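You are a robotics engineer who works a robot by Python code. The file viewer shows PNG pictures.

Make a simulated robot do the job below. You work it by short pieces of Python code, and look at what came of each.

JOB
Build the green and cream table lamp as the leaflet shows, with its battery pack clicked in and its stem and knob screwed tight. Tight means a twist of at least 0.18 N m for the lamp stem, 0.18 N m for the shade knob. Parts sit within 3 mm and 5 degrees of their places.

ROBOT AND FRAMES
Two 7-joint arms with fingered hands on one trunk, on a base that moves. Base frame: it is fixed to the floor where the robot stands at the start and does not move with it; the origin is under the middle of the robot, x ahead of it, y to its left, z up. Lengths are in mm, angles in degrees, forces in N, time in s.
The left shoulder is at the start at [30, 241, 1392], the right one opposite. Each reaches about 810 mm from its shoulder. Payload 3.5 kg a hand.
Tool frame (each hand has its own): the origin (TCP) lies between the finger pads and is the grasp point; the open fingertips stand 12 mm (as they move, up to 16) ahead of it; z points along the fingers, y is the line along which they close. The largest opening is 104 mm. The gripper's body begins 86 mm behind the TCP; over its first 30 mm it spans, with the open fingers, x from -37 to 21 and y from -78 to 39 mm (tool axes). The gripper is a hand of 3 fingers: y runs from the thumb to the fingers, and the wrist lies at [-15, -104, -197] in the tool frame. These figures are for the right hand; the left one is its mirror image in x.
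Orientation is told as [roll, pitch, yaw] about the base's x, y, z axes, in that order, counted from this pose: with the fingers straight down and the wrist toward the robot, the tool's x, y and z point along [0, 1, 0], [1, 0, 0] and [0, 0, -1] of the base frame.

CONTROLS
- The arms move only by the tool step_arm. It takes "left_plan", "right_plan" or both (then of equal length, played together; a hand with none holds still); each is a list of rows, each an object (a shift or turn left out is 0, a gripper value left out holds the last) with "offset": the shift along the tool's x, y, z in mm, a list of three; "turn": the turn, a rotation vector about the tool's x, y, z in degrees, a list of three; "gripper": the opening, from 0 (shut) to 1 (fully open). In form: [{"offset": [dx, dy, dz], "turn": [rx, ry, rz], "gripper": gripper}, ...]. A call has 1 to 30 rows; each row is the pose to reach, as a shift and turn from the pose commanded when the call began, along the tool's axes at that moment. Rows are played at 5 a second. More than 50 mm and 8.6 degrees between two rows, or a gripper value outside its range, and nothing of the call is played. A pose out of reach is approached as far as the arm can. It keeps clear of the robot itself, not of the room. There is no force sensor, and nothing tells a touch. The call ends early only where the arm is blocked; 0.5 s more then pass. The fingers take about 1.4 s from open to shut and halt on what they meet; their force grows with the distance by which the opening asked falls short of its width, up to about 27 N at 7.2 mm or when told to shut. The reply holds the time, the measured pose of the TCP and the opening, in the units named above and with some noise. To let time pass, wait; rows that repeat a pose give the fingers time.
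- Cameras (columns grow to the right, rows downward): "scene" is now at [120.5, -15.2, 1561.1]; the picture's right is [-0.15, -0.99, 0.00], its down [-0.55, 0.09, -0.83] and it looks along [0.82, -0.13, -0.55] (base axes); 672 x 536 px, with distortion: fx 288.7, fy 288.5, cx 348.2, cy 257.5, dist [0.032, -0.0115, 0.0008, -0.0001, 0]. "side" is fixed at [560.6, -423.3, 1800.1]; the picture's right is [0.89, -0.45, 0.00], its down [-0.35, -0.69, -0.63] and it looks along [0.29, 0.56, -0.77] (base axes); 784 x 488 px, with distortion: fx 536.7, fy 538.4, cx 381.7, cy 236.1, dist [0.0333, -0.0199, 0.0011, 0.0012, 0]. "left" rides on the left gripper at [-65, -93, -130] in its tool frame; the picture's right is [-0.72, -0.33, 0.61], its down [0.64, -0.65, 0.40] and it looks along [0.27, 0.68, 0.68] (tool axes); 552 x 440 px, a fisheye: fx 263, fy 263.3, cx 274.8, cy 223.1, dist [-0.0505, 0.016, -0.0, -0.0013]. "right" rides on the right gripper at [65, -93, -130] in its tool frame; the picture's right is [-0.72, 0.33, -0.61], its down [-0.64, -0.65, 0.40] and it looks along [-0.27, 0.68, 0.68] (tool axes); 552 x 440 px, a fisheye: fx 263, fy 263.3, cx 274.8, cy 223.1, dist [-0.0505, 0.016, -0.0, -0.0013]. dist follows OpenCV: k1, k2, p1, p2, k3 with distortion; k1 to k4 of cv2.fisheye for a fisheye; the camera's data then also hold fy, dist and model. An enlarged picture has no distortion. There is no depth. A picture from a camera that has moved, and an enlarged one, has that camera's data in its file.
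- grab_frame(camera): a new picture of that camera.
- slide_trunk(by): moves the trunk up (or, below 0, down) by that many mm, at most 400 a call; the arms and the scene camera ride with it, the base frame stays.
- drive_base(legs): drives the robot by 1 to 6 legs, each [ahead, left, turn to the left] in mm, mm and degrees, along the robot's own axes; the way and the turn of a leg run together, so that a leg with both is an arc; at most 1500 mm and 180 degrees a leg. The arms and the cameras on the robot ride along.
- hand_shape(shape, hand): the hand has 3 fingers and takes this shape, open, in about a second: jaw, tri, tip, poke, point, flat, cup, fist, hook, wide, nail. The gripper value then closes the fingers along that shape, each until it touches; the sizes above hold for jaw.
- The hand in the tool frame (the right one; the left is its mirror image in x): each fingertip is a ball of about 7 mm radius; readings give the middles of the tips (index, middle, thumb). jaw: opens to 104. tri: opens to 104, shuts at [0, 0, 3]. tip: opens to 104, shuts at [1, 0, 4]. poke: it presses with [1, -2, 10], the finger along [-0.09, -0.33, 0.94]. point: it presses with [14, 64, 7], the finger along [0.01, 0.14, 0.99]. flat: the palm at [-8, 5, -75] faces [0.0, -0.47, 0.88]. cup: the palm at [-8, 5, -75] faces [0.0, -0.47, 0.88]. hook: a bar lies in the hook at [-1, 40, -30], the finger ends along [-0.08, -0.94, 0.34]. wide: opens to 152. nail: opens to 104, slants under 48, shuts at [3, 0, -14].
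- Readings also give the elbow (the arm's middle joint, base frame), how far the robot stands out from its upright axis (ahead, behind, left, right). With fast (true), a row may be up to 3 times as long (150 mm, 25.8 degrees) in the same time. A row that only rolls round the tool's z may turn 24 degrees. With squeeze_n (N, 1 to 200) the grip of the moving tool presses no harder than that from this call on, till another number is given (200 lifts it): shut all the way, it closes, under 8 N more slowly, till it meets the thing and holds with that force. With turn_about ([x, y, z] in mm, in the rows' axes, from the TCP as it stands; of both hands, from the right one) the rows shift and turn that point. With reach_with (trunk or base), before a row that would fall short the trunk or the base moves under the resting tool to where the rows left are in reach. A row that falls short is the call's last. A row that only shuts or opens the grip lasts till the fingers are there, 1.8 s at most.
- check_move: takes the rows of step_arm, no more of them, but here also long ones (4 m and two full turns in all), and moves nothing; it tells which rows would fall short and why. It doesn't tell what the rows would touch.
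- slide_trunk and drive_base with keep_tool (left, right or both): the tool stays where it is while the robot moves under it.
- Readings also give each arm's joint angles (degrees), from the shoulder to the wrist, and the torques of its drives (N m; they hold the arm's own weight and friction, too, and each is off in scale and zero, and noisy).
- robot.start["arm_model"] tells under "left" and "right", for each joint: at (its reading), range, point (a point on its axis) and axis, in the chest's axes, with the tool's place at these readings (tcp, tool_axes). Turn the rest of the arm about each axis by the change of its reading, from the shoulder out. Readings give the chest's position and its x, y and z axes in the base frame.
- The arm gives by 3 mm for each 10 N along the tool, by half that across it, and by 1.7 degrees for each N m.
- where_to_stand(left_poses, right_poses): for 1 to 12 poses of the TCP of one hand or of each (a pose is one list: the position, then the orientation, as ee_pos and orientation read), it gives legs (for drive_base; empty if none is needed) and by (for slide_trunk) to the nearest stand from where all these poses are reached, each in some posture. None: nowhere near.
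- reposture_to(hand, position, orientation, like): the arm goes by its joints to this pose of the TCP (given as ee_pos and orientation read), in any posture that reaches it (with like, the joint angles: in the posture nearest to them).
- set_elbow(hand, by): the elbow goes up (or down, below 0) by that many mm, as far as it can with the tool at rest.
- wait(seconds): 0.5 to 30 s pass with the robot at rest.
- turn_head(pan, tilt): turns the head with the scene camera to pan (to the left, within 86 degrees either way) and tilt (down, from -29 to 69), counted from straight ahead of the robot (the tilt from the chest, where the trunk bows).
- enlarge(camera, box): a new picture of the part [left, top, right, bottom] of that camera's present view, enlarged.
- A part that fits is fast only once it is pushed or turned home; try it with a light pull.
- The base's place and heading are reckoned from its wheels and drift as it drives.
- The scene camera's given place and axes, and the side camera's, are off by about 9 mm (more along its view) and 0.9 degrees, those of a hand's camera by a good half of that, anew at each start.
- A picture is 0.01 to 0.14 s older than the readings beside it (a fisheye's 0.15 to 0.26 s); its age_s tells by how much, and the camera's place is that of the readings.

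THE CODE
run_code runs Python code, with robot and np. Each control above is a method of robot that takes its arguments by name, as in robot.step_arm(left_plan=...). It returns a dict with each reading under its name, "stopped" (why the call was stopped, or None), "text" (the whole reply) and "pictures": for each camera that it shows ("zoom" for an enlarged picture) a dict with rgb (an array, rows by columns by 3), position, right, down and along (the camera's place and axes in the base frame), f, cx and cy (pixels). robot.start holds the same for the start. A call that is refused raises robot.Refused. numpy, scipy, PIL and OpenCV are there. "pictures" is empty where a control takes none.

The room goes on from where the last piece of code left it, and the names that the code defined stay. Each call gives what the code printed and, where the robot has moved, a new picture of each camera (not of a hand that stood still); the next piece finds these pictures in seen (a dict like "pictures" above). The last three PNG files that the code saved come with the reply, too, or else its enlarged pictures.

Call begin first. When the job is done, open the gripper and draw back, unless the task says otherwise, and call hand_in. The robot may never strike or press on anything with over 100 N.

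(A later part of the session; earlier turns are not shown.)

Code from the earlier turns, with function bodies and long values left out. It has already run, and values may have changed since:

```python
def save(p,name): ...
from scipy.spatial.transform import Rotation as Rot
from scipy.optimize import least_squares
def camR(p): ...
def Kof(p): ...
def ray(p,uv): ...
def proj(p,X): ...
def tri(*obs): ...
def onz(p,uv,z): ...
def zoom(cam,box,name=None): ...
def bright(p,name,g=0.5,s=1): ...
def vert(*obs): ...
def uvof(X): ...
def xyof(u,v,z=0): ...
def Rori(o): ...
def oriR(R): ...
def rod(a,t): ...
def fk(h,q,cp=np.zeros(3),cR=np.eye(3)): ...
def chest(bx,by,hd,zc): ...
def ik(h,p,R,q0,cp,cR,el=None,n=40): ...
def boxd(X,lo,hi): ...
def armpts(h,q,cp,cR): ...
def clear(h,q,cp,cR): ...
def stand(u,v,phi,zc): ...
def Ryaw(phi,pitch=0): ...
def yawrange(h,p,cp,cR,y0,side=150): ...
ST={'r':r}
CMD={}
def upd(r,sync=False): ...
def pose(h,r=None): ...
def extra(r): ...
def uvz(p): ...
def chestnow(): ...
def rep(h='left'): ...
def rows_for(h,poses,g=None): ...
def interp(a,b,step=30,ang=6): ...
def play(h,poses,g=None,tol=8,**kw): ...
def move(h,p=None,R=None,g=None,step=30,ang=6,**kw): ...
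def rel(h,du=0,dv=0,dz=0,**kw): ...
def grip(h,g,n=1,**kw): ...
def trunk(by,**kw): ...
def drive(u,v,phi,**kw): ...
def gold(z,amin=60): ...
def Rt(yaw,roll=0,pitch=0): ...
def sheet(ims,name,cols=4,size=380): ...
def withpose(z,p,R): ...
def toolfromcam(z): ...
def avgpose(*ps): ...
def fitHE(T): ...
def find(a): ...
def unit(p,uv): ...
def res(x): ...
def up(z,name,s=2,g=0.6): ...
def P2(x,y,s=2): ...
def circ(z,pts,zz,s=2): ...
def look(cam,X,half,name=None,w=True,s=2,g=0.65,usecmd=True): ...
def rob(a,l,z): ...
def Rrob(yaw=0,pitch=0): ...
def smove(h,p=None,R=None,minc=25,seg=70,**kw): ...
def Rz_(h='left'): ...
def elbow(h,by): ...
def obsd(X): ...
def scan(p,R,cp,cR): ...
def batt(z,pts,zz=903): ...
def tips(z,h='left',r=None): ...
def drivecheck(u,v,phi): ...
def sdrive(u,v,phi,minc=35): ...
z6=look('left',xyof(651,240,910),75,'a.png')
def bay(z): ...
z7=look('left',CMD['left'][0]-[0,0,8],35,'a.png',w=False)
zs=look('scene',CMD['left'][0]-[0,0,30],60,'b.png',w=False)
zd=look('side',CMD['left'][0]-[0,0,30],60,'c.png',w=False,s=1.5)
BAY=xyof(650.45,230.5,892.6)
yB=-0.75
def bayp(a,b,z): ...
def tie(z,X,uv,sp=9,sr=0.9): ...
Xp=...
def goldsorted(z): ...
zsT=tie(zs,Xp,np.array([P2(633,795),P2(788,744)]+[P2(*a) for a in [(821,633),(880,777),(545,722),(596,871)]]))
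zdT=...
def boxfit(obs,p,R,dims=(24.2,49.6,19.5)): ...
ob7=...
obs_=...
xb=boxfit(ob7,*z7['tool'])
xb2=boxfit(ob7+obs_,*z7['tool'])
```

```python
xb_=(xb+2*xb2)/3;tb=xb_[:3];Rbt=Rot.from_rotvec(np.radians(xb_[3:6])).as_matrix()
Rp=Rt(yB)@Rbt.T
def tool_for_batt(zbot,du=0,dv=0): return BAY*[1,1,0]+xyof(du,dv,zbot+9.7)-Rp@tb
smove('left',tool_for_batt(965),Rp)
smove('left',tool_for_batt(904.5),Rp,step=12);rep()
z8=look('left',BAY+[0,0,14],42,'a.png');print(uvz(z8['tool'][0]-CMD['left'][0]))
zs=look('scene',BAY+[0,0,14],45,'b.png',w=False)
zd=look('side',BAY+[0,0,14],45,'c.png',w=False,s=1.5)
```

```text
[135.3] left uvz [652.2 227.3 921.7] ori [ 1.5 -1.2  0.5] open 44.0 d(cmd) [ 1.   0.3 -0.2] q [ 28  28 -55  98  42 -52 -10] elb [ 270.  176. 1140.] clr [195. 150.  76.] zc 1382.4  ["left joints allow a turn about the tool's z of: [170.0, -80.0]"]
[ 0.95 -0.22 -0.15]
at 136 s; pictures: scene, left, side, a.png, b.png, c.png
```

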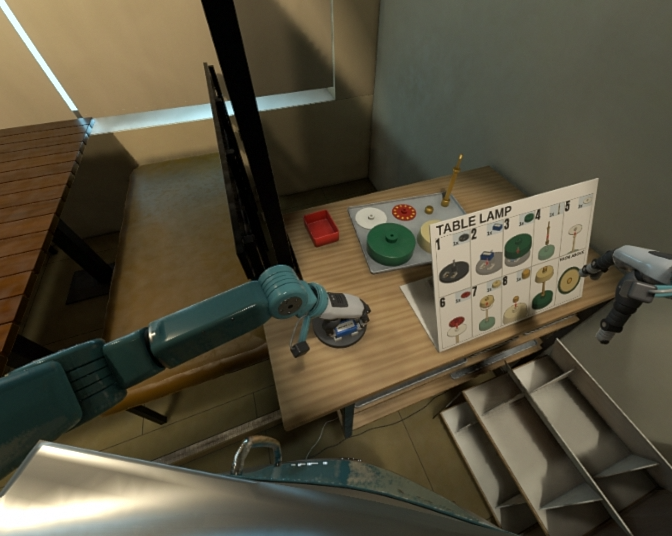

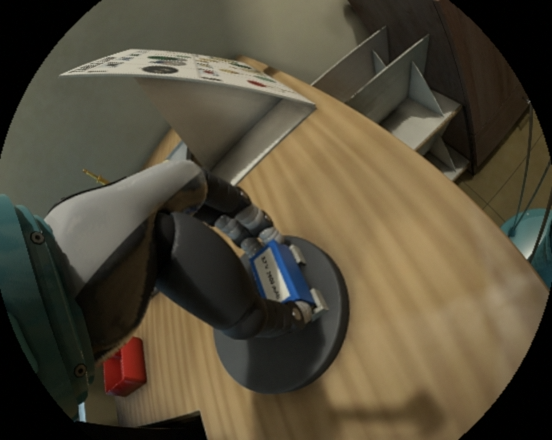

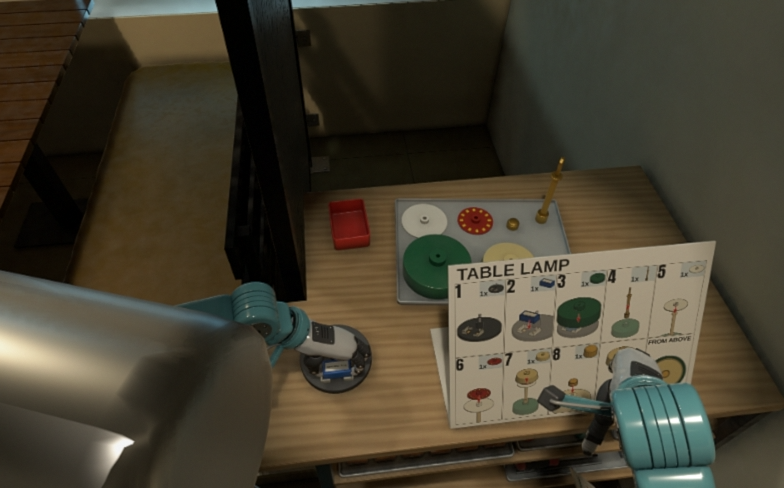

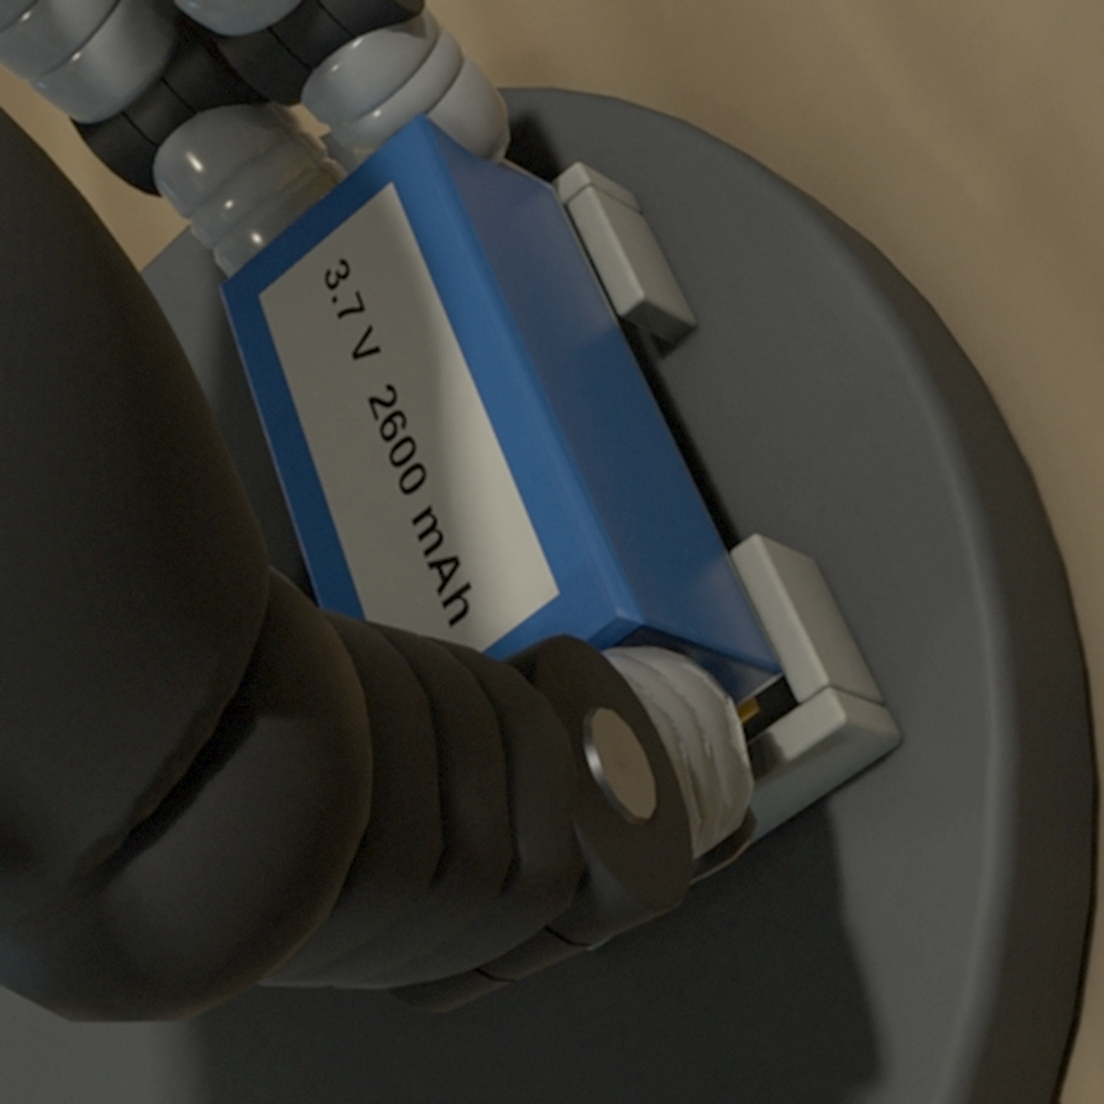

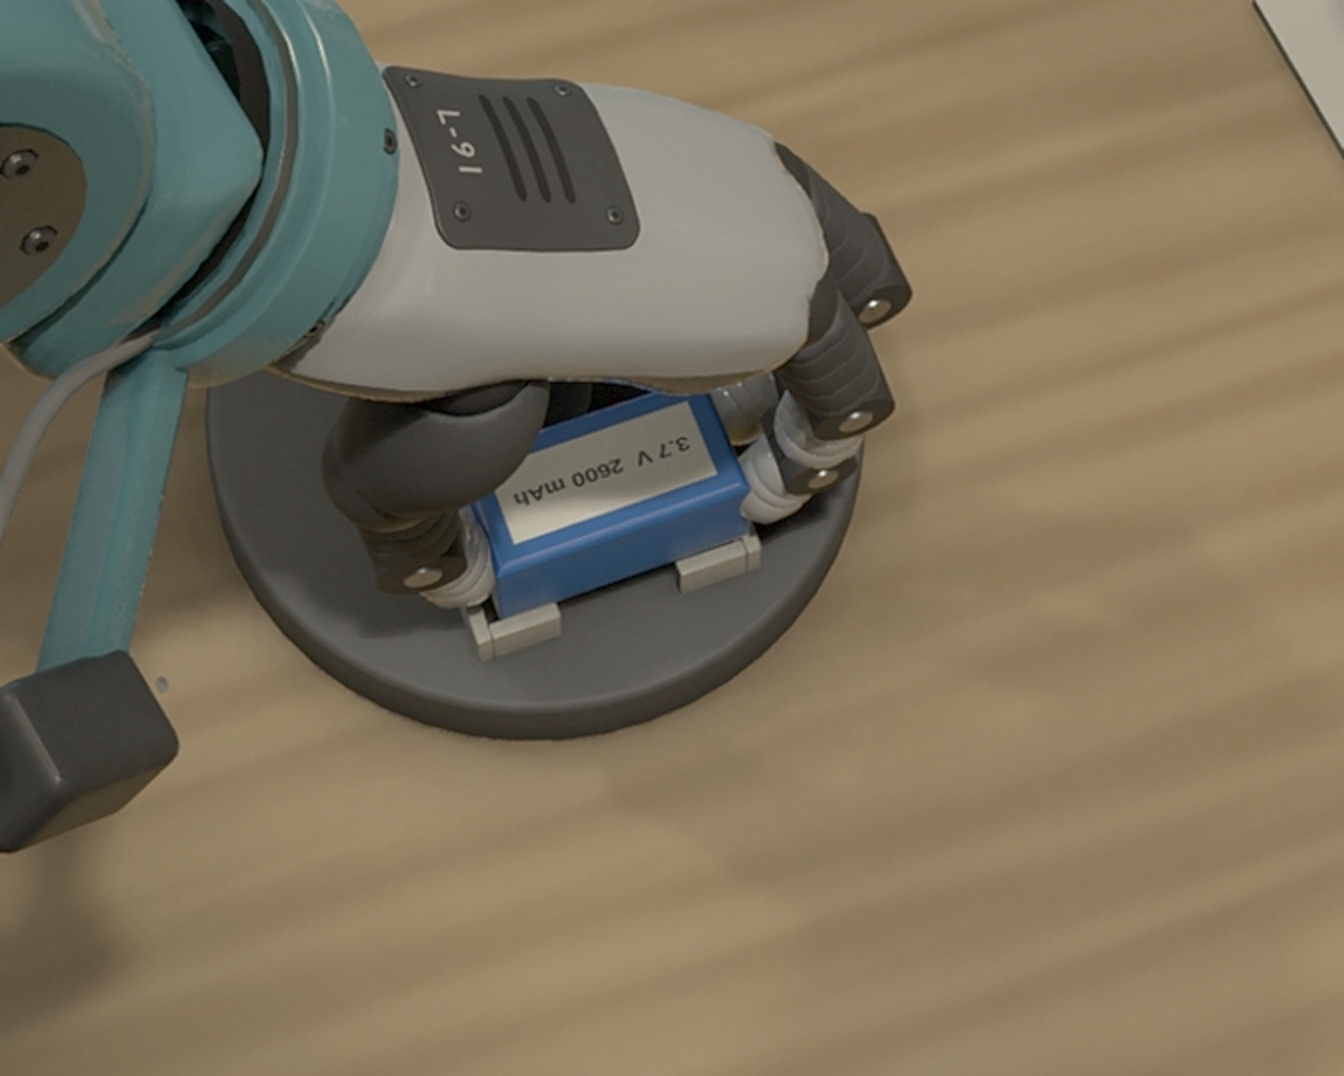

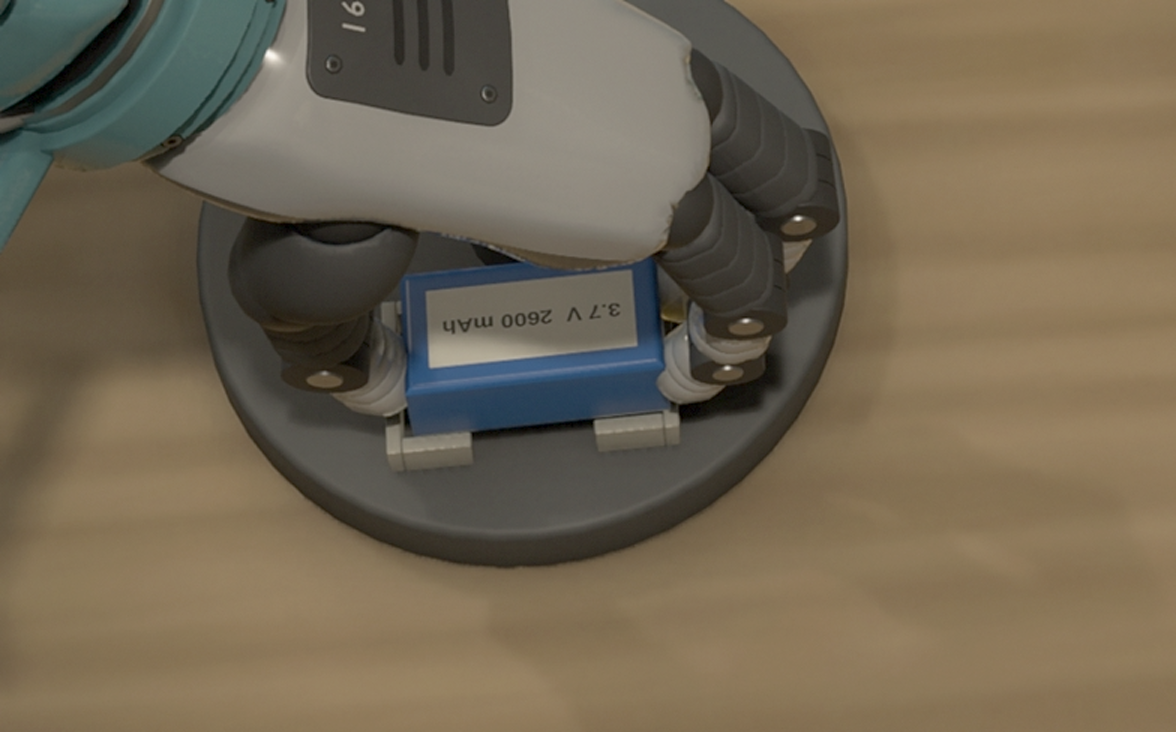

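```python
print('br inner near',uvz(onz(z8,P2(800,703),901.4)),'outer',uvz(onz(z8,P2(843,712),901.4)),'far outer',uvz(onz(z8,P2(580,161),901.4)))
for zz in [903.5,904.5,905.5]: print('batt',uvz(onz(z8,P2(783,672),zz)),uvz(onz(z8,P2(553,186),zz)))
def torq(h='left',n=3):
    T=[]
    for i in range(n): T.append(upd(robot.wait(seconds=0.5))[h+'_joint torques'])
    return np.mean(T,0)
def jac(h='left'):
    p,R,P,A=fk(h,ST['r'][h+'_joint angles'],*chestnow());return np.vstack([np.cross(A,p-P).T/1000,A.T])
def force(dt,h='left'):
    J=jac(h)[:3];w=np.array([1,1,1.5,1.5,5,5,8.]);f=np.linalg.lstsq((J*w).T,-np.array(dt)*w,rcond=None)[0];return uvz(f).round(1)
```

```text
br inner near [625.11 219.4  901.4 ] outer [622.62 216.61 901.4 ] far outer [679.5 215.5 901.4]
batt [626.86 218.67 903.5 ] [677.55 218.16 903.5 ]
batt [626.37 218.25 904.5 ] [676.71 217.74 904.5 ]
batt [625.88 217.83 905.5 ] [675.87 217.33 905.5 ]
at 136 s; pictures: none, as the robot has not moved
```

```python
rel('left',-1.2,1.0,0.0);t0=torq();rep()
for k in range(4):
    rel('left',dz=-2);t=torq(n=1);print(uvz(pose('left')[0]).round(1),uvz(pose('left')[0]-CMD['left'][0]).round(1),force(t-t0),(t-t0).round(2))
    if force(t-t0)[2]>5: break
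z8=look('left',BAY+[0,0,14],42,'a.png',w=False)
zd=look('side',BAY+[0,0,14],45,'c.png',w=False,s=1.5)
```

```text
[137.9] left uvz [649.9 226.4 921. ] ori [ 1.6 -1.2  0.4] open 44.0 d(cmd) [-0.1 -1.6 -0.9] q [ 27  29 -55  98  42 -52 -11] elb [ 270.  176. 1141.] clr [194. 152.  75.] zc 1382.4  
[649.5 227.3 919.2] [-0.5 -0.8 -0.7] [ 0.1 -0.  -0.1] [-0.04  0.08  0.06 -0.02  0.   -0.01  0.  ]
[651.  227.2 915.2] [ 1.  -0.8 -2.7] [0.  0.2 0.2] [-0.27  0.12 -0.04 -0.05  0.04 -0.01  0.  ]
[650.6 226.7 915.1] [ 0.6 -1.3 -0.8] [-0.4  0.2  3.1] [-1.29  0.52 -0.74 -0.84 -0.02 -0.23 -0.01]
[650.8 226.5 914.7] [ 0.8 -1.6  0.8] [0.6 1.6 5.5] [-2.98  0.75 -1.98 -1.41  0.11 -0.75  0.02]
at 142 s; pictures: scene, left, side, a.png, c.png
```

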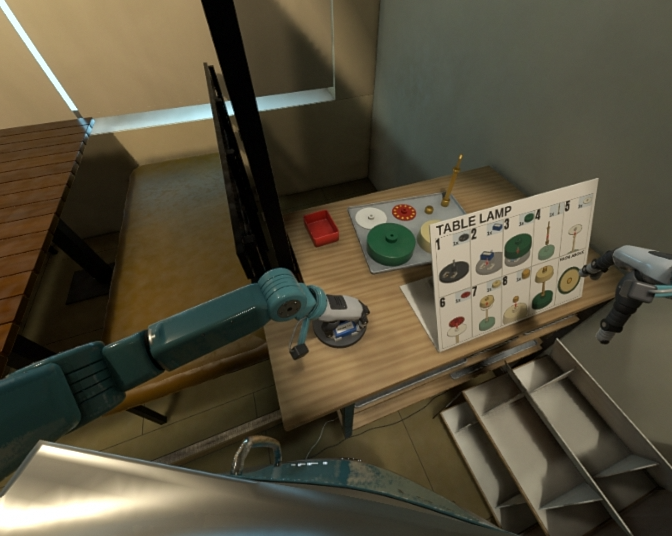

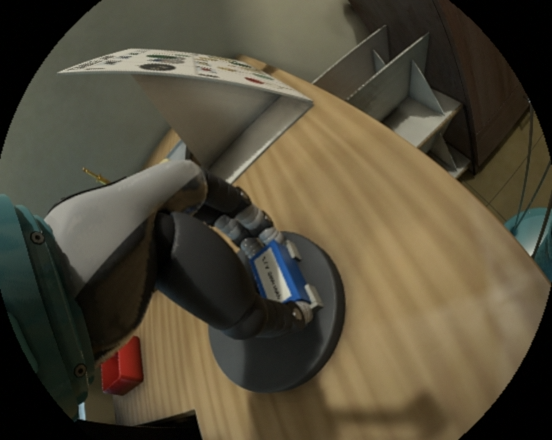

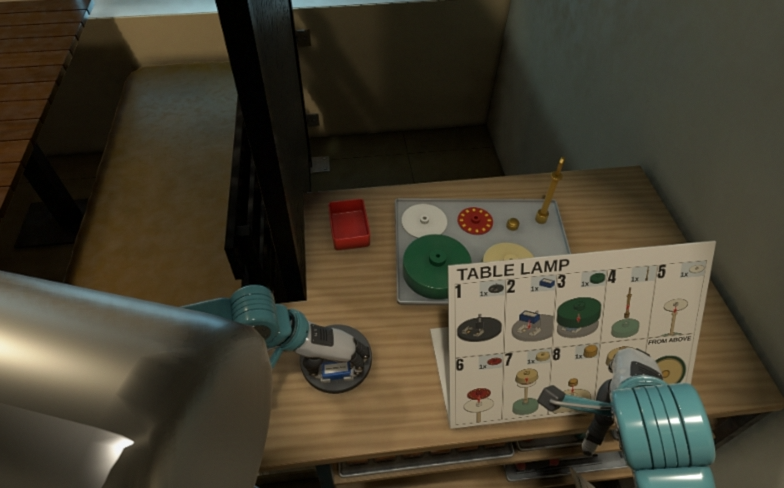

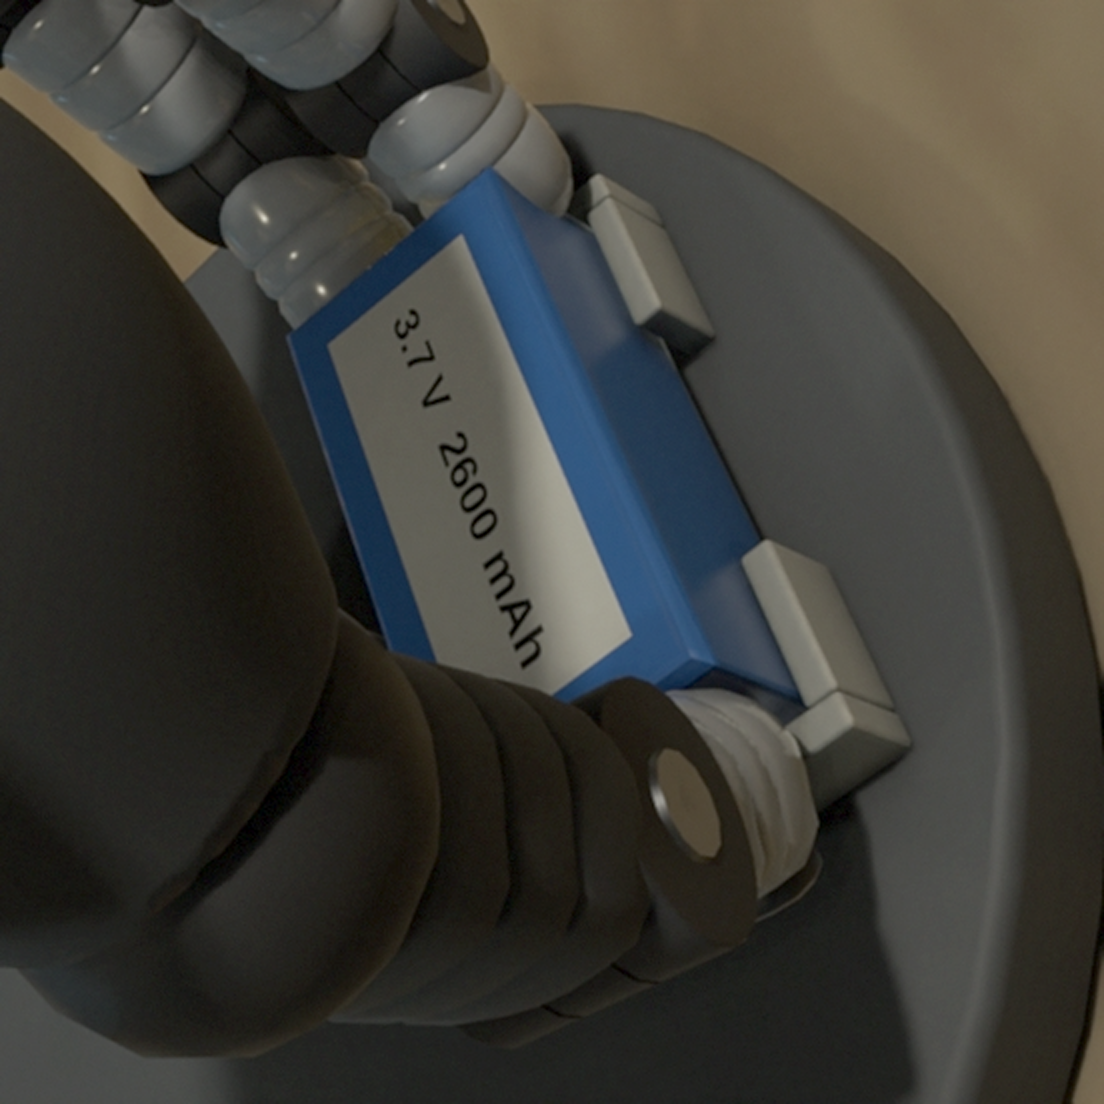

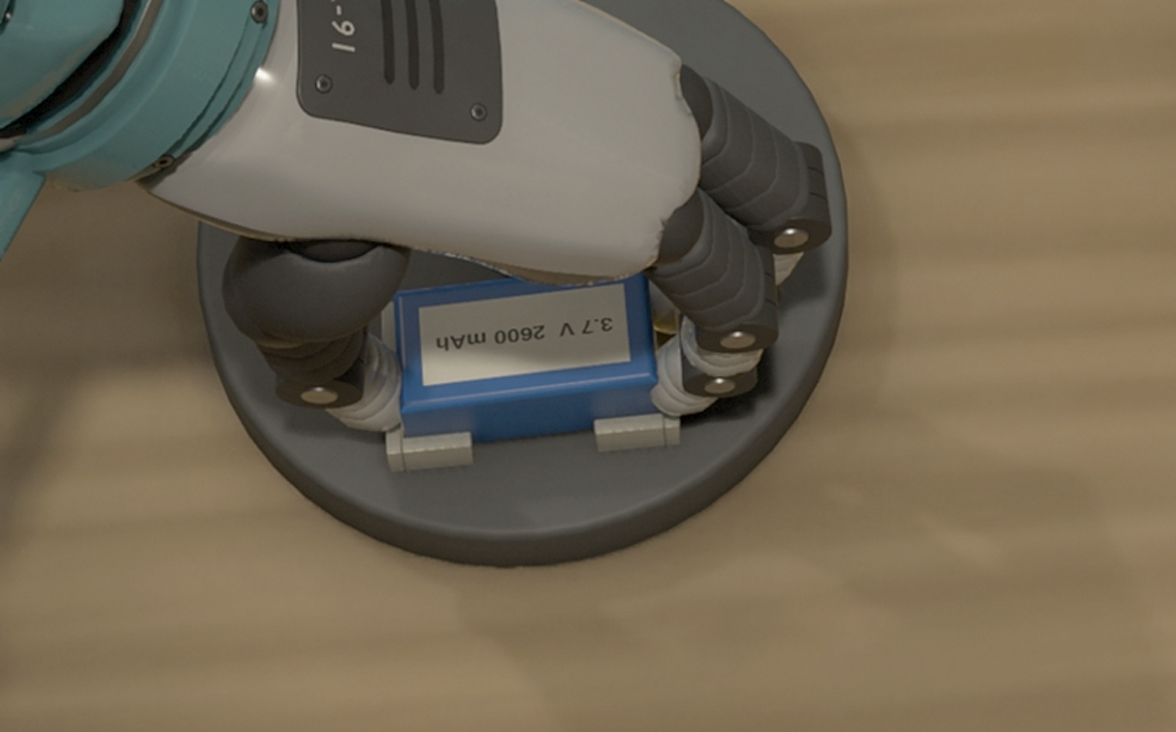

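```python
rel('left',dz=1.5)
grip('left',0.60,2);rel('left',dz=12,step=4);rel('left',dz=35,step=12);rep()
za=look('left',BAY+[0,0,10],42,'a.png')
zd0=look('side',BAY+[0,0,14],45,'c.png',w=False,s=1.5)
```

```text
[145.6] left uvz [649.8 228.4 961.8] ori [ 1.6 -1.3  0.6] open 63.5 d(cmd) [-0.2  0.4 -0.6] q [ 29  30 -54 104  43 -58  -7] elb [ 265.  185. 1149.] clr [194. 150. 116.] zc 1382.4  ["left joints allow a turn about the tool's z of: [180.0, -90.0]"]
at 146 s; pictures: scene, left, side, a.png, c.png
```

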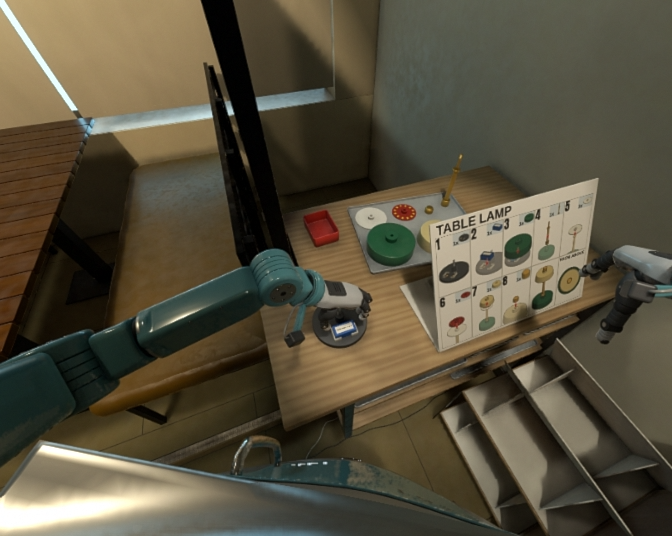

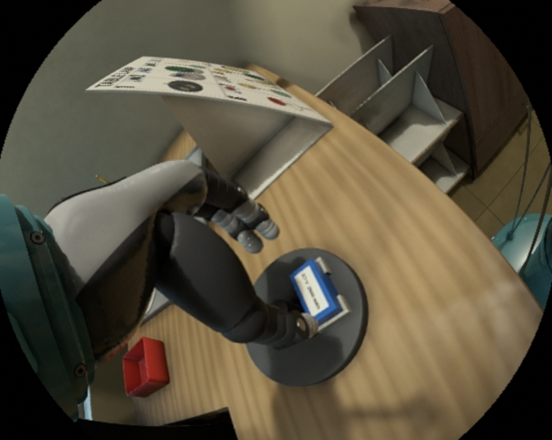

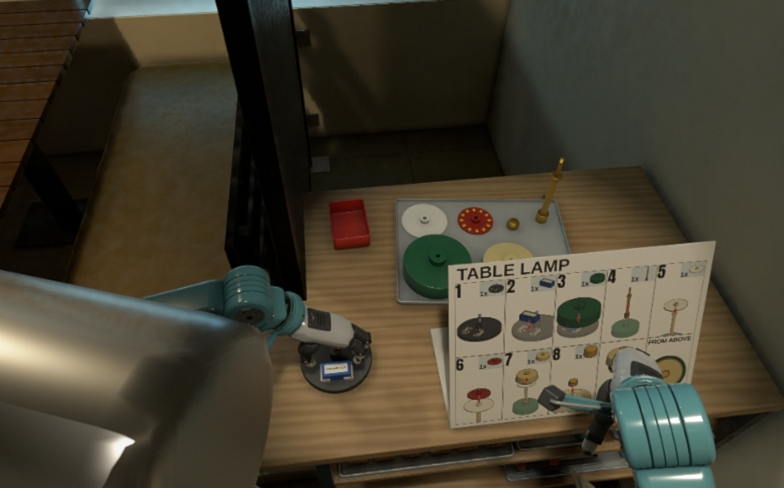

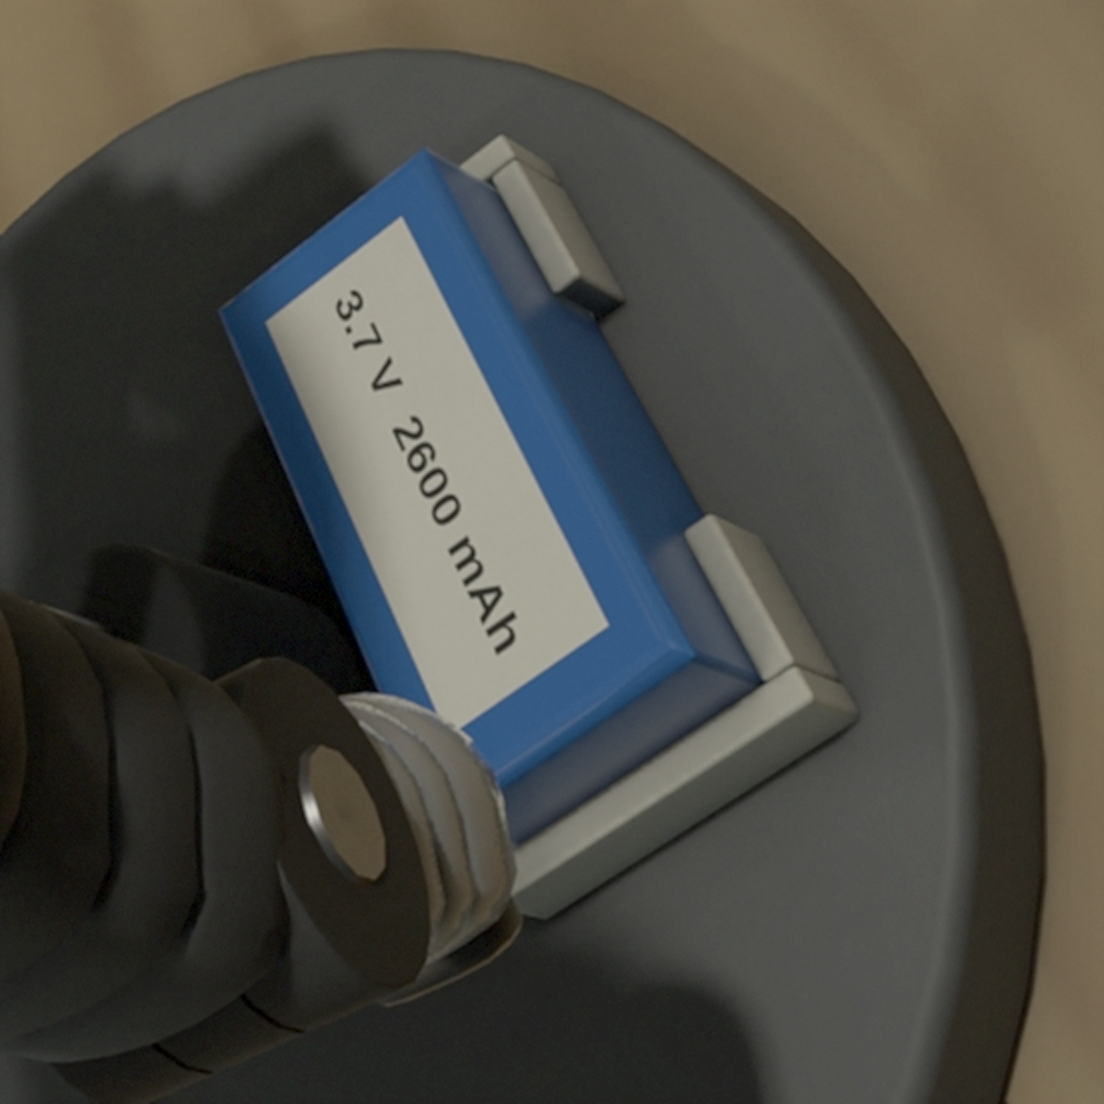

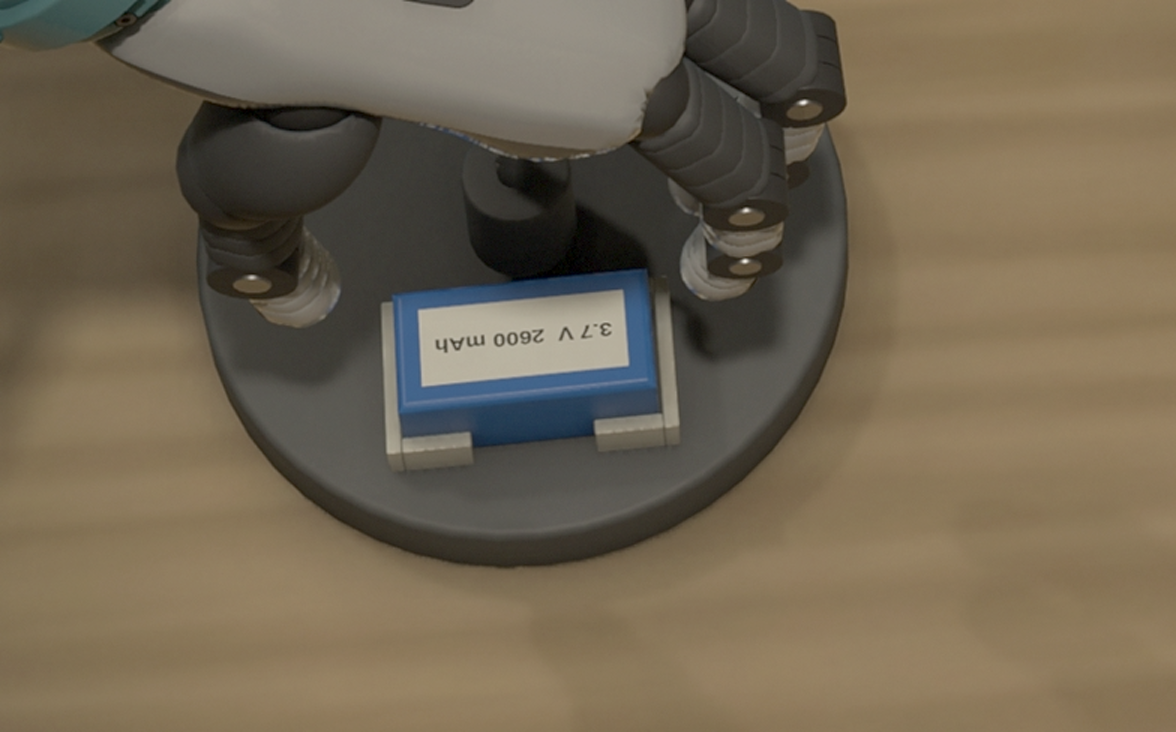

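```python
grip('left',0.0,1,squeeze_n=200);print(ST['r']['left_fingertips'])
Rq=Rt(yB)
move('left',BAY*[1,1,0]-Rq@[1.7,2,0]+[0,0,940],Rq,step=10)
rel('left',dz=-10,step=4);t0=torq();rep()
for k in range(14):
    rel('left',dz=-1.5,tol=20);t=torq(n=1);f=force(t-t0);print(round(CMD['left'][0][2],1),uvz(pose('left')[0]).round(1),f,ST['r']['left_opening'],[a[2] for a in ST['r']['left_fingertips']])
    if f[2]>28: break
zd1=look('side',BAY+[0,0,14],45,'c.png',w=False,s=1.5)
```

```text
[[-6.1, 4.5, 4.8], [10.5, 2.6, 3.6], [0.1, -7.7, 3.1]]
[152.6] left uvz [649.5 227.5 928.5] ori [ 0.1 -0.2 -0.6] open 0.1 d(cmd) [ 1.1 -1.4 -1.5] q [ 29  29 -55  98  46 -54 -12] elb [ 273.  180. 1146.] clr [186. 152.  84.] zc 1382.4  
928.5 [649.6 227.4 928.3] [0.1 0.3 2. ] 0.1 [3.1, 1.8, 0.4]
927.0 [650.4 229.3 929.8] [1.8 0.3 5.5] 0.1 [3.5, 1.8, 0.4]
925.5 [650.5 229.3 929.7] [1.4 0.9 7.1] 0.1 [3.5, 1.8, 0.4]
924.0 [649.8 228.  928. ] [ 0.5  0.4 10.8] 0.1 [2.6, 1.8, 1.1]
922.5 [650. 228. 928.] [ 0.9  0.2 12.4] 0.1 [2.6, 1.8, 1.3]
921.0 [651.  227.5 928. ] [-0.1  0.1 15.7] 0.1 [2.6, 2.7, 1.3]
919.5 [651.2 227.5 927.9] [-2.5 -1.8 18.8] 0.1 [2.6, 2.7, 1.3]
918.0 [651.2 227.5 927.9] [-2.9 -0.7 20.8] 0.1 [3.1, 2.7, 1.3]
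916.5 [651.4 227.4 927.9] [-3.4 -0.8 22.6] 0.1 [3.1, 2.7, 1.3]
915.0 [651.5 227.5 927.8] [-5.  -1.2 26.9] 0.1 [3.1, 2.7, 1.3]
913.5 [651.4 227.4 927.8] [-4.1 -1.6 28.5] 0.1 [3.1, 2.7, 1.3]
at 162 s; pictures: scene, left, side, c.png
```

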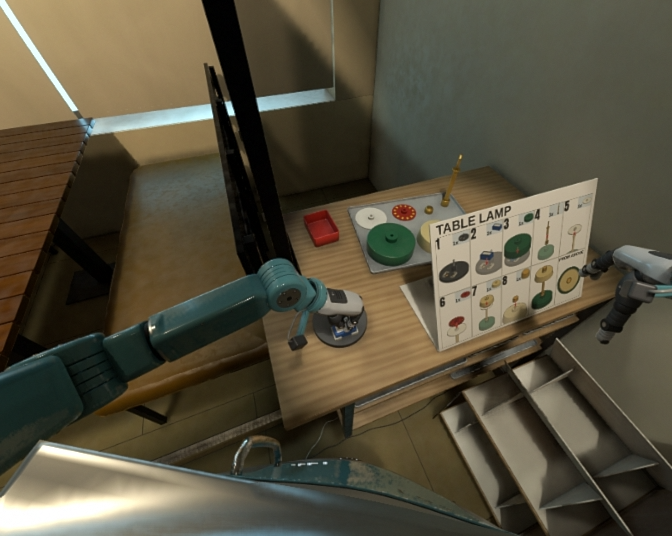

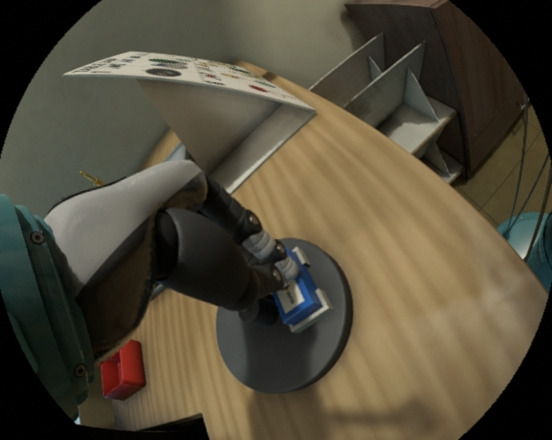

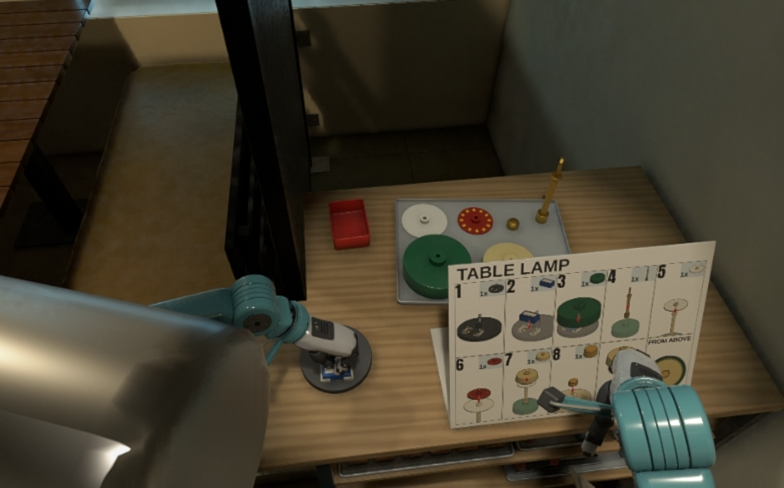

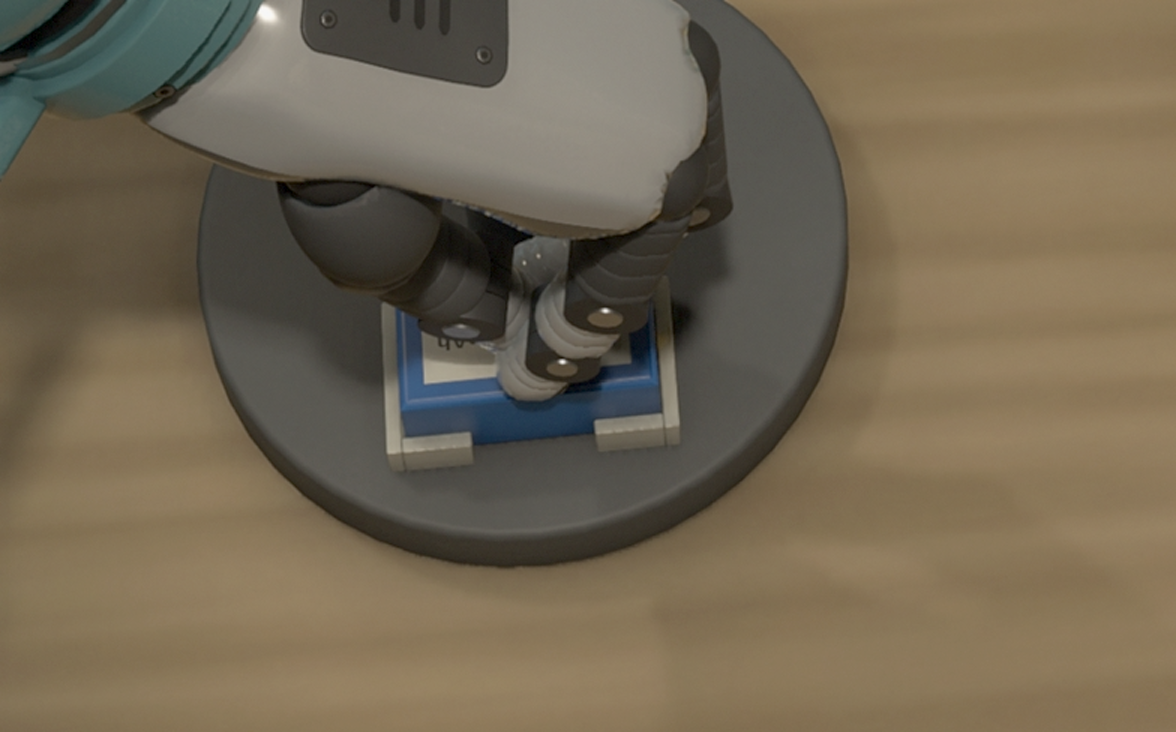

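```python
move('left',BAY*[1,1,0]-Rq@[1.7,2,0]+[0,0,936],Rq,step=6,tol=20)
rel('left',dz=26,step=12);grip('left',0.62,1)
move('left',tool_for_batt(904.5,-1.0,0.8)+[0,0,40],Rp)
zb=look('left',BAY+[0,0,10],42,'a.png')
zd2=look('side',BAY+[0,0,14],45,'c.png',w=False,s=1.5)
```

```text
at 166 s; pictures: scene, left, side, a.png, c.png
```

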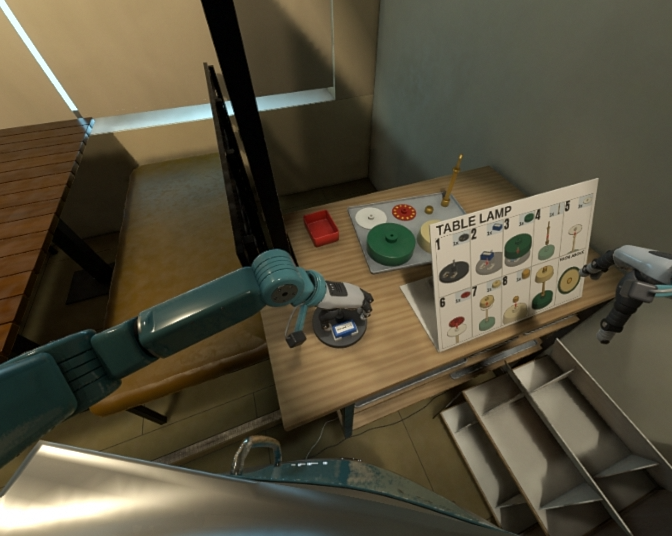

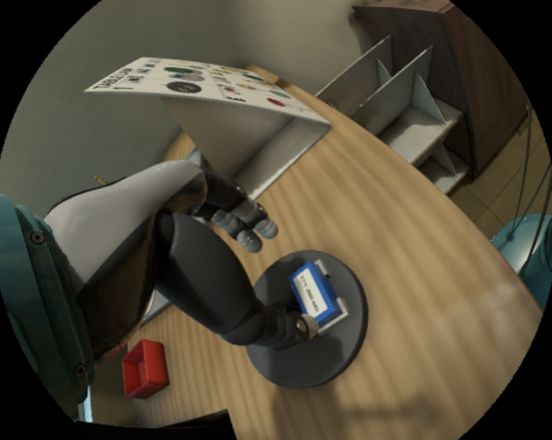

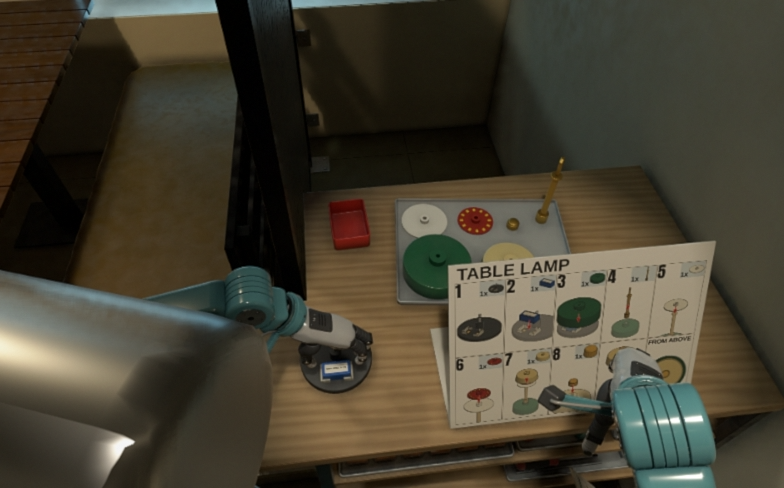

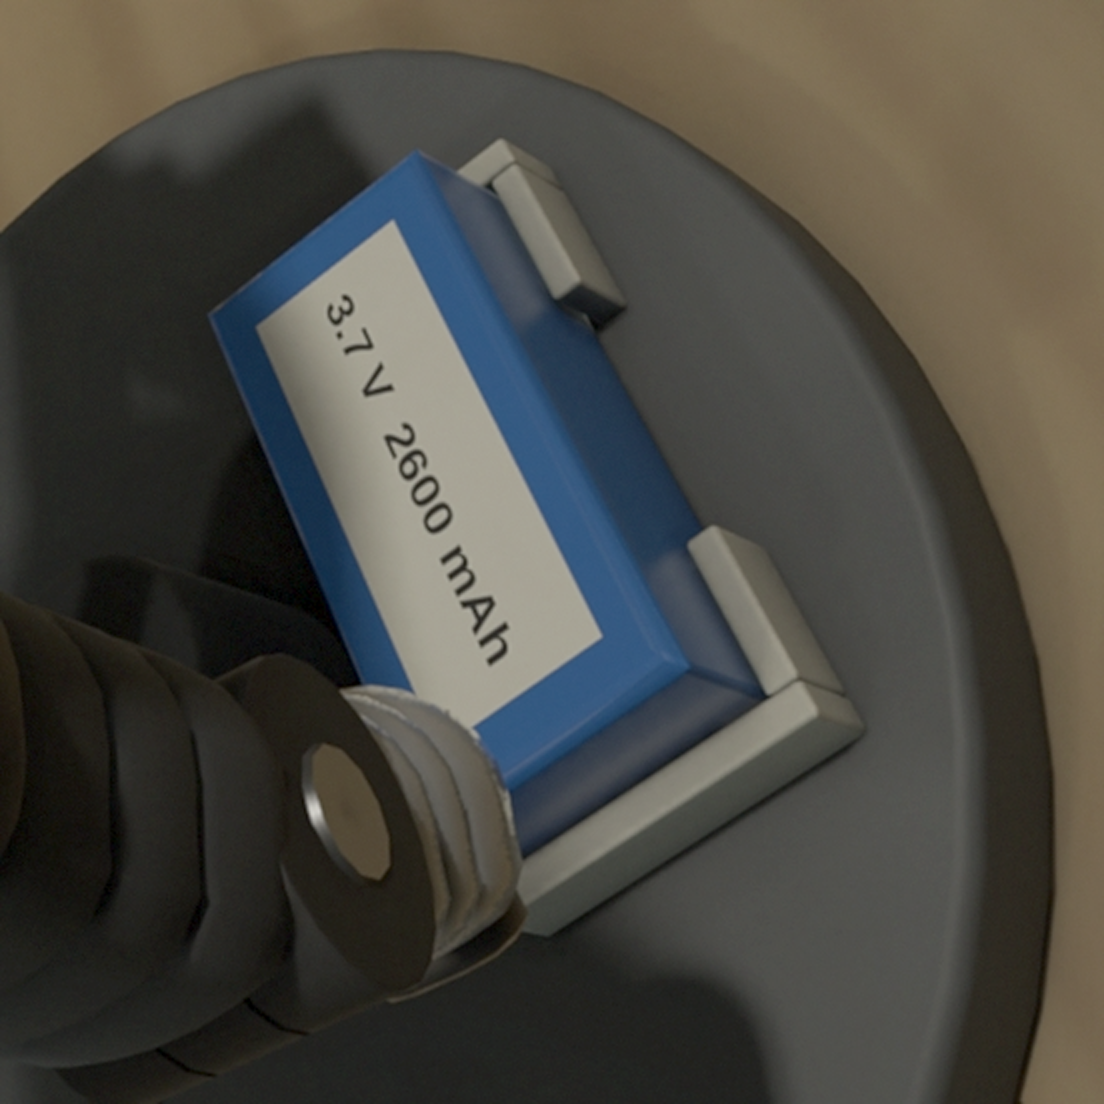

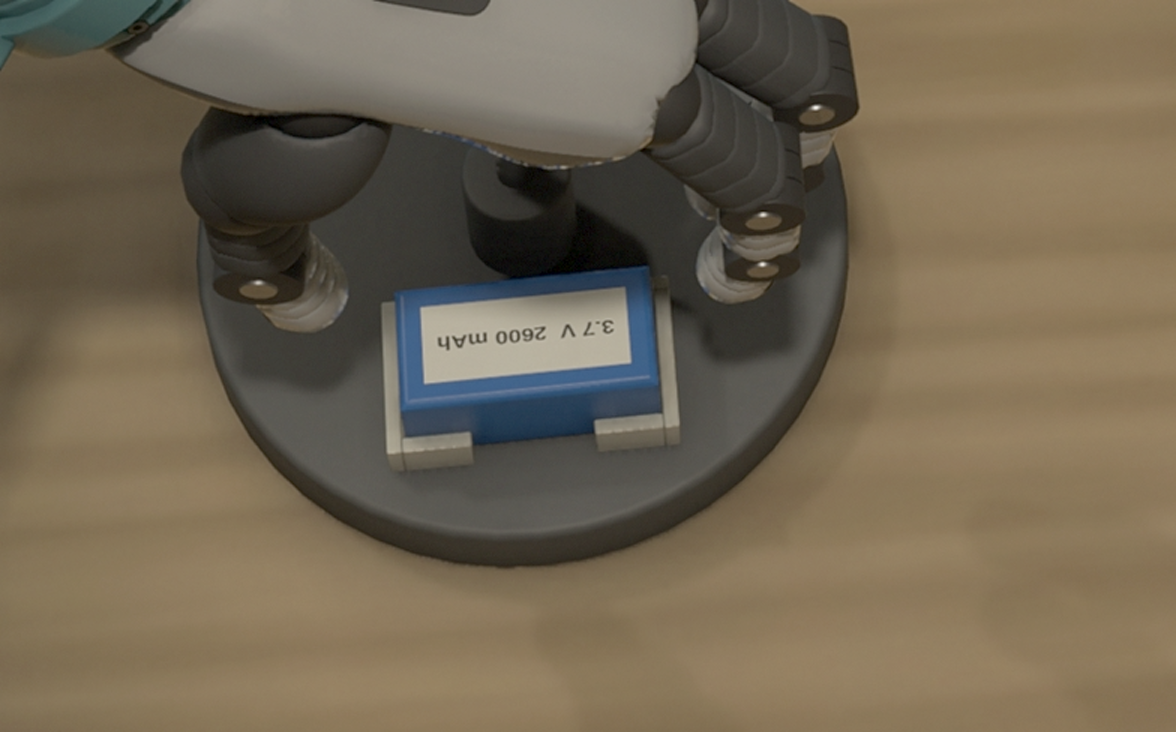

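```python
pg=tool_for_batt(904.5,-1.2,1.2);pg[2]=918
move('left',pg+[0,0,12],Rp,step=12);move('left',pg,Rp,step=4)
grip('left',0.0,1,squeeze_n=8);t0=torq(n=2);rep()
ims=[look('side',BAY+[0,0,14],45,w=False)['rgb']]
for k in range(3):
    rel('left',dz=1.5);t=torq(n=1);print(round(CMD['left'][0][2],1),uvz(pose('left')[0]).round(1),force(t-t0),ST['r']['left_opening'])
zz=look('side',BAY+[0,0,14],45,'c.png',w=False,s=1.5)
zb2=look('left',BAY+[0,0,10],42,'a.png',w=False)
rel('left',dz=-4.5,step=1.5);grip('left',0.62,2)
rel('left',dz=12,step=4);rel('left',dz=40,step=12)
zz=look('side',BAY+[0,0,14],45,'b.png',s=1.5)
```

```text
[170.7] left uvz [650.6 227.  916.7] ori [ 1.7 -1.2  0.4] open 46.4 d(cmd) [ 0.6 -1.2 -1.3] q [ 27  28 -56  97  42 -51 -11] elb [ 272.  175. 1136.] clr [195. 153.  71.] zc 1382.1  
919.5 [650.6 227.1 917.1] [-0.7  0.3 -3.2] 46.0
921.0 [649.9 227.2 918.1] [-1.4  0.1 -5.9] 45.7
922.5 [650.1 227.1 920.5] [-1.5  0.4 -1.3] 45.7
at 179 s; pictures: scene, left, side, c.png, a.png, b.png
```

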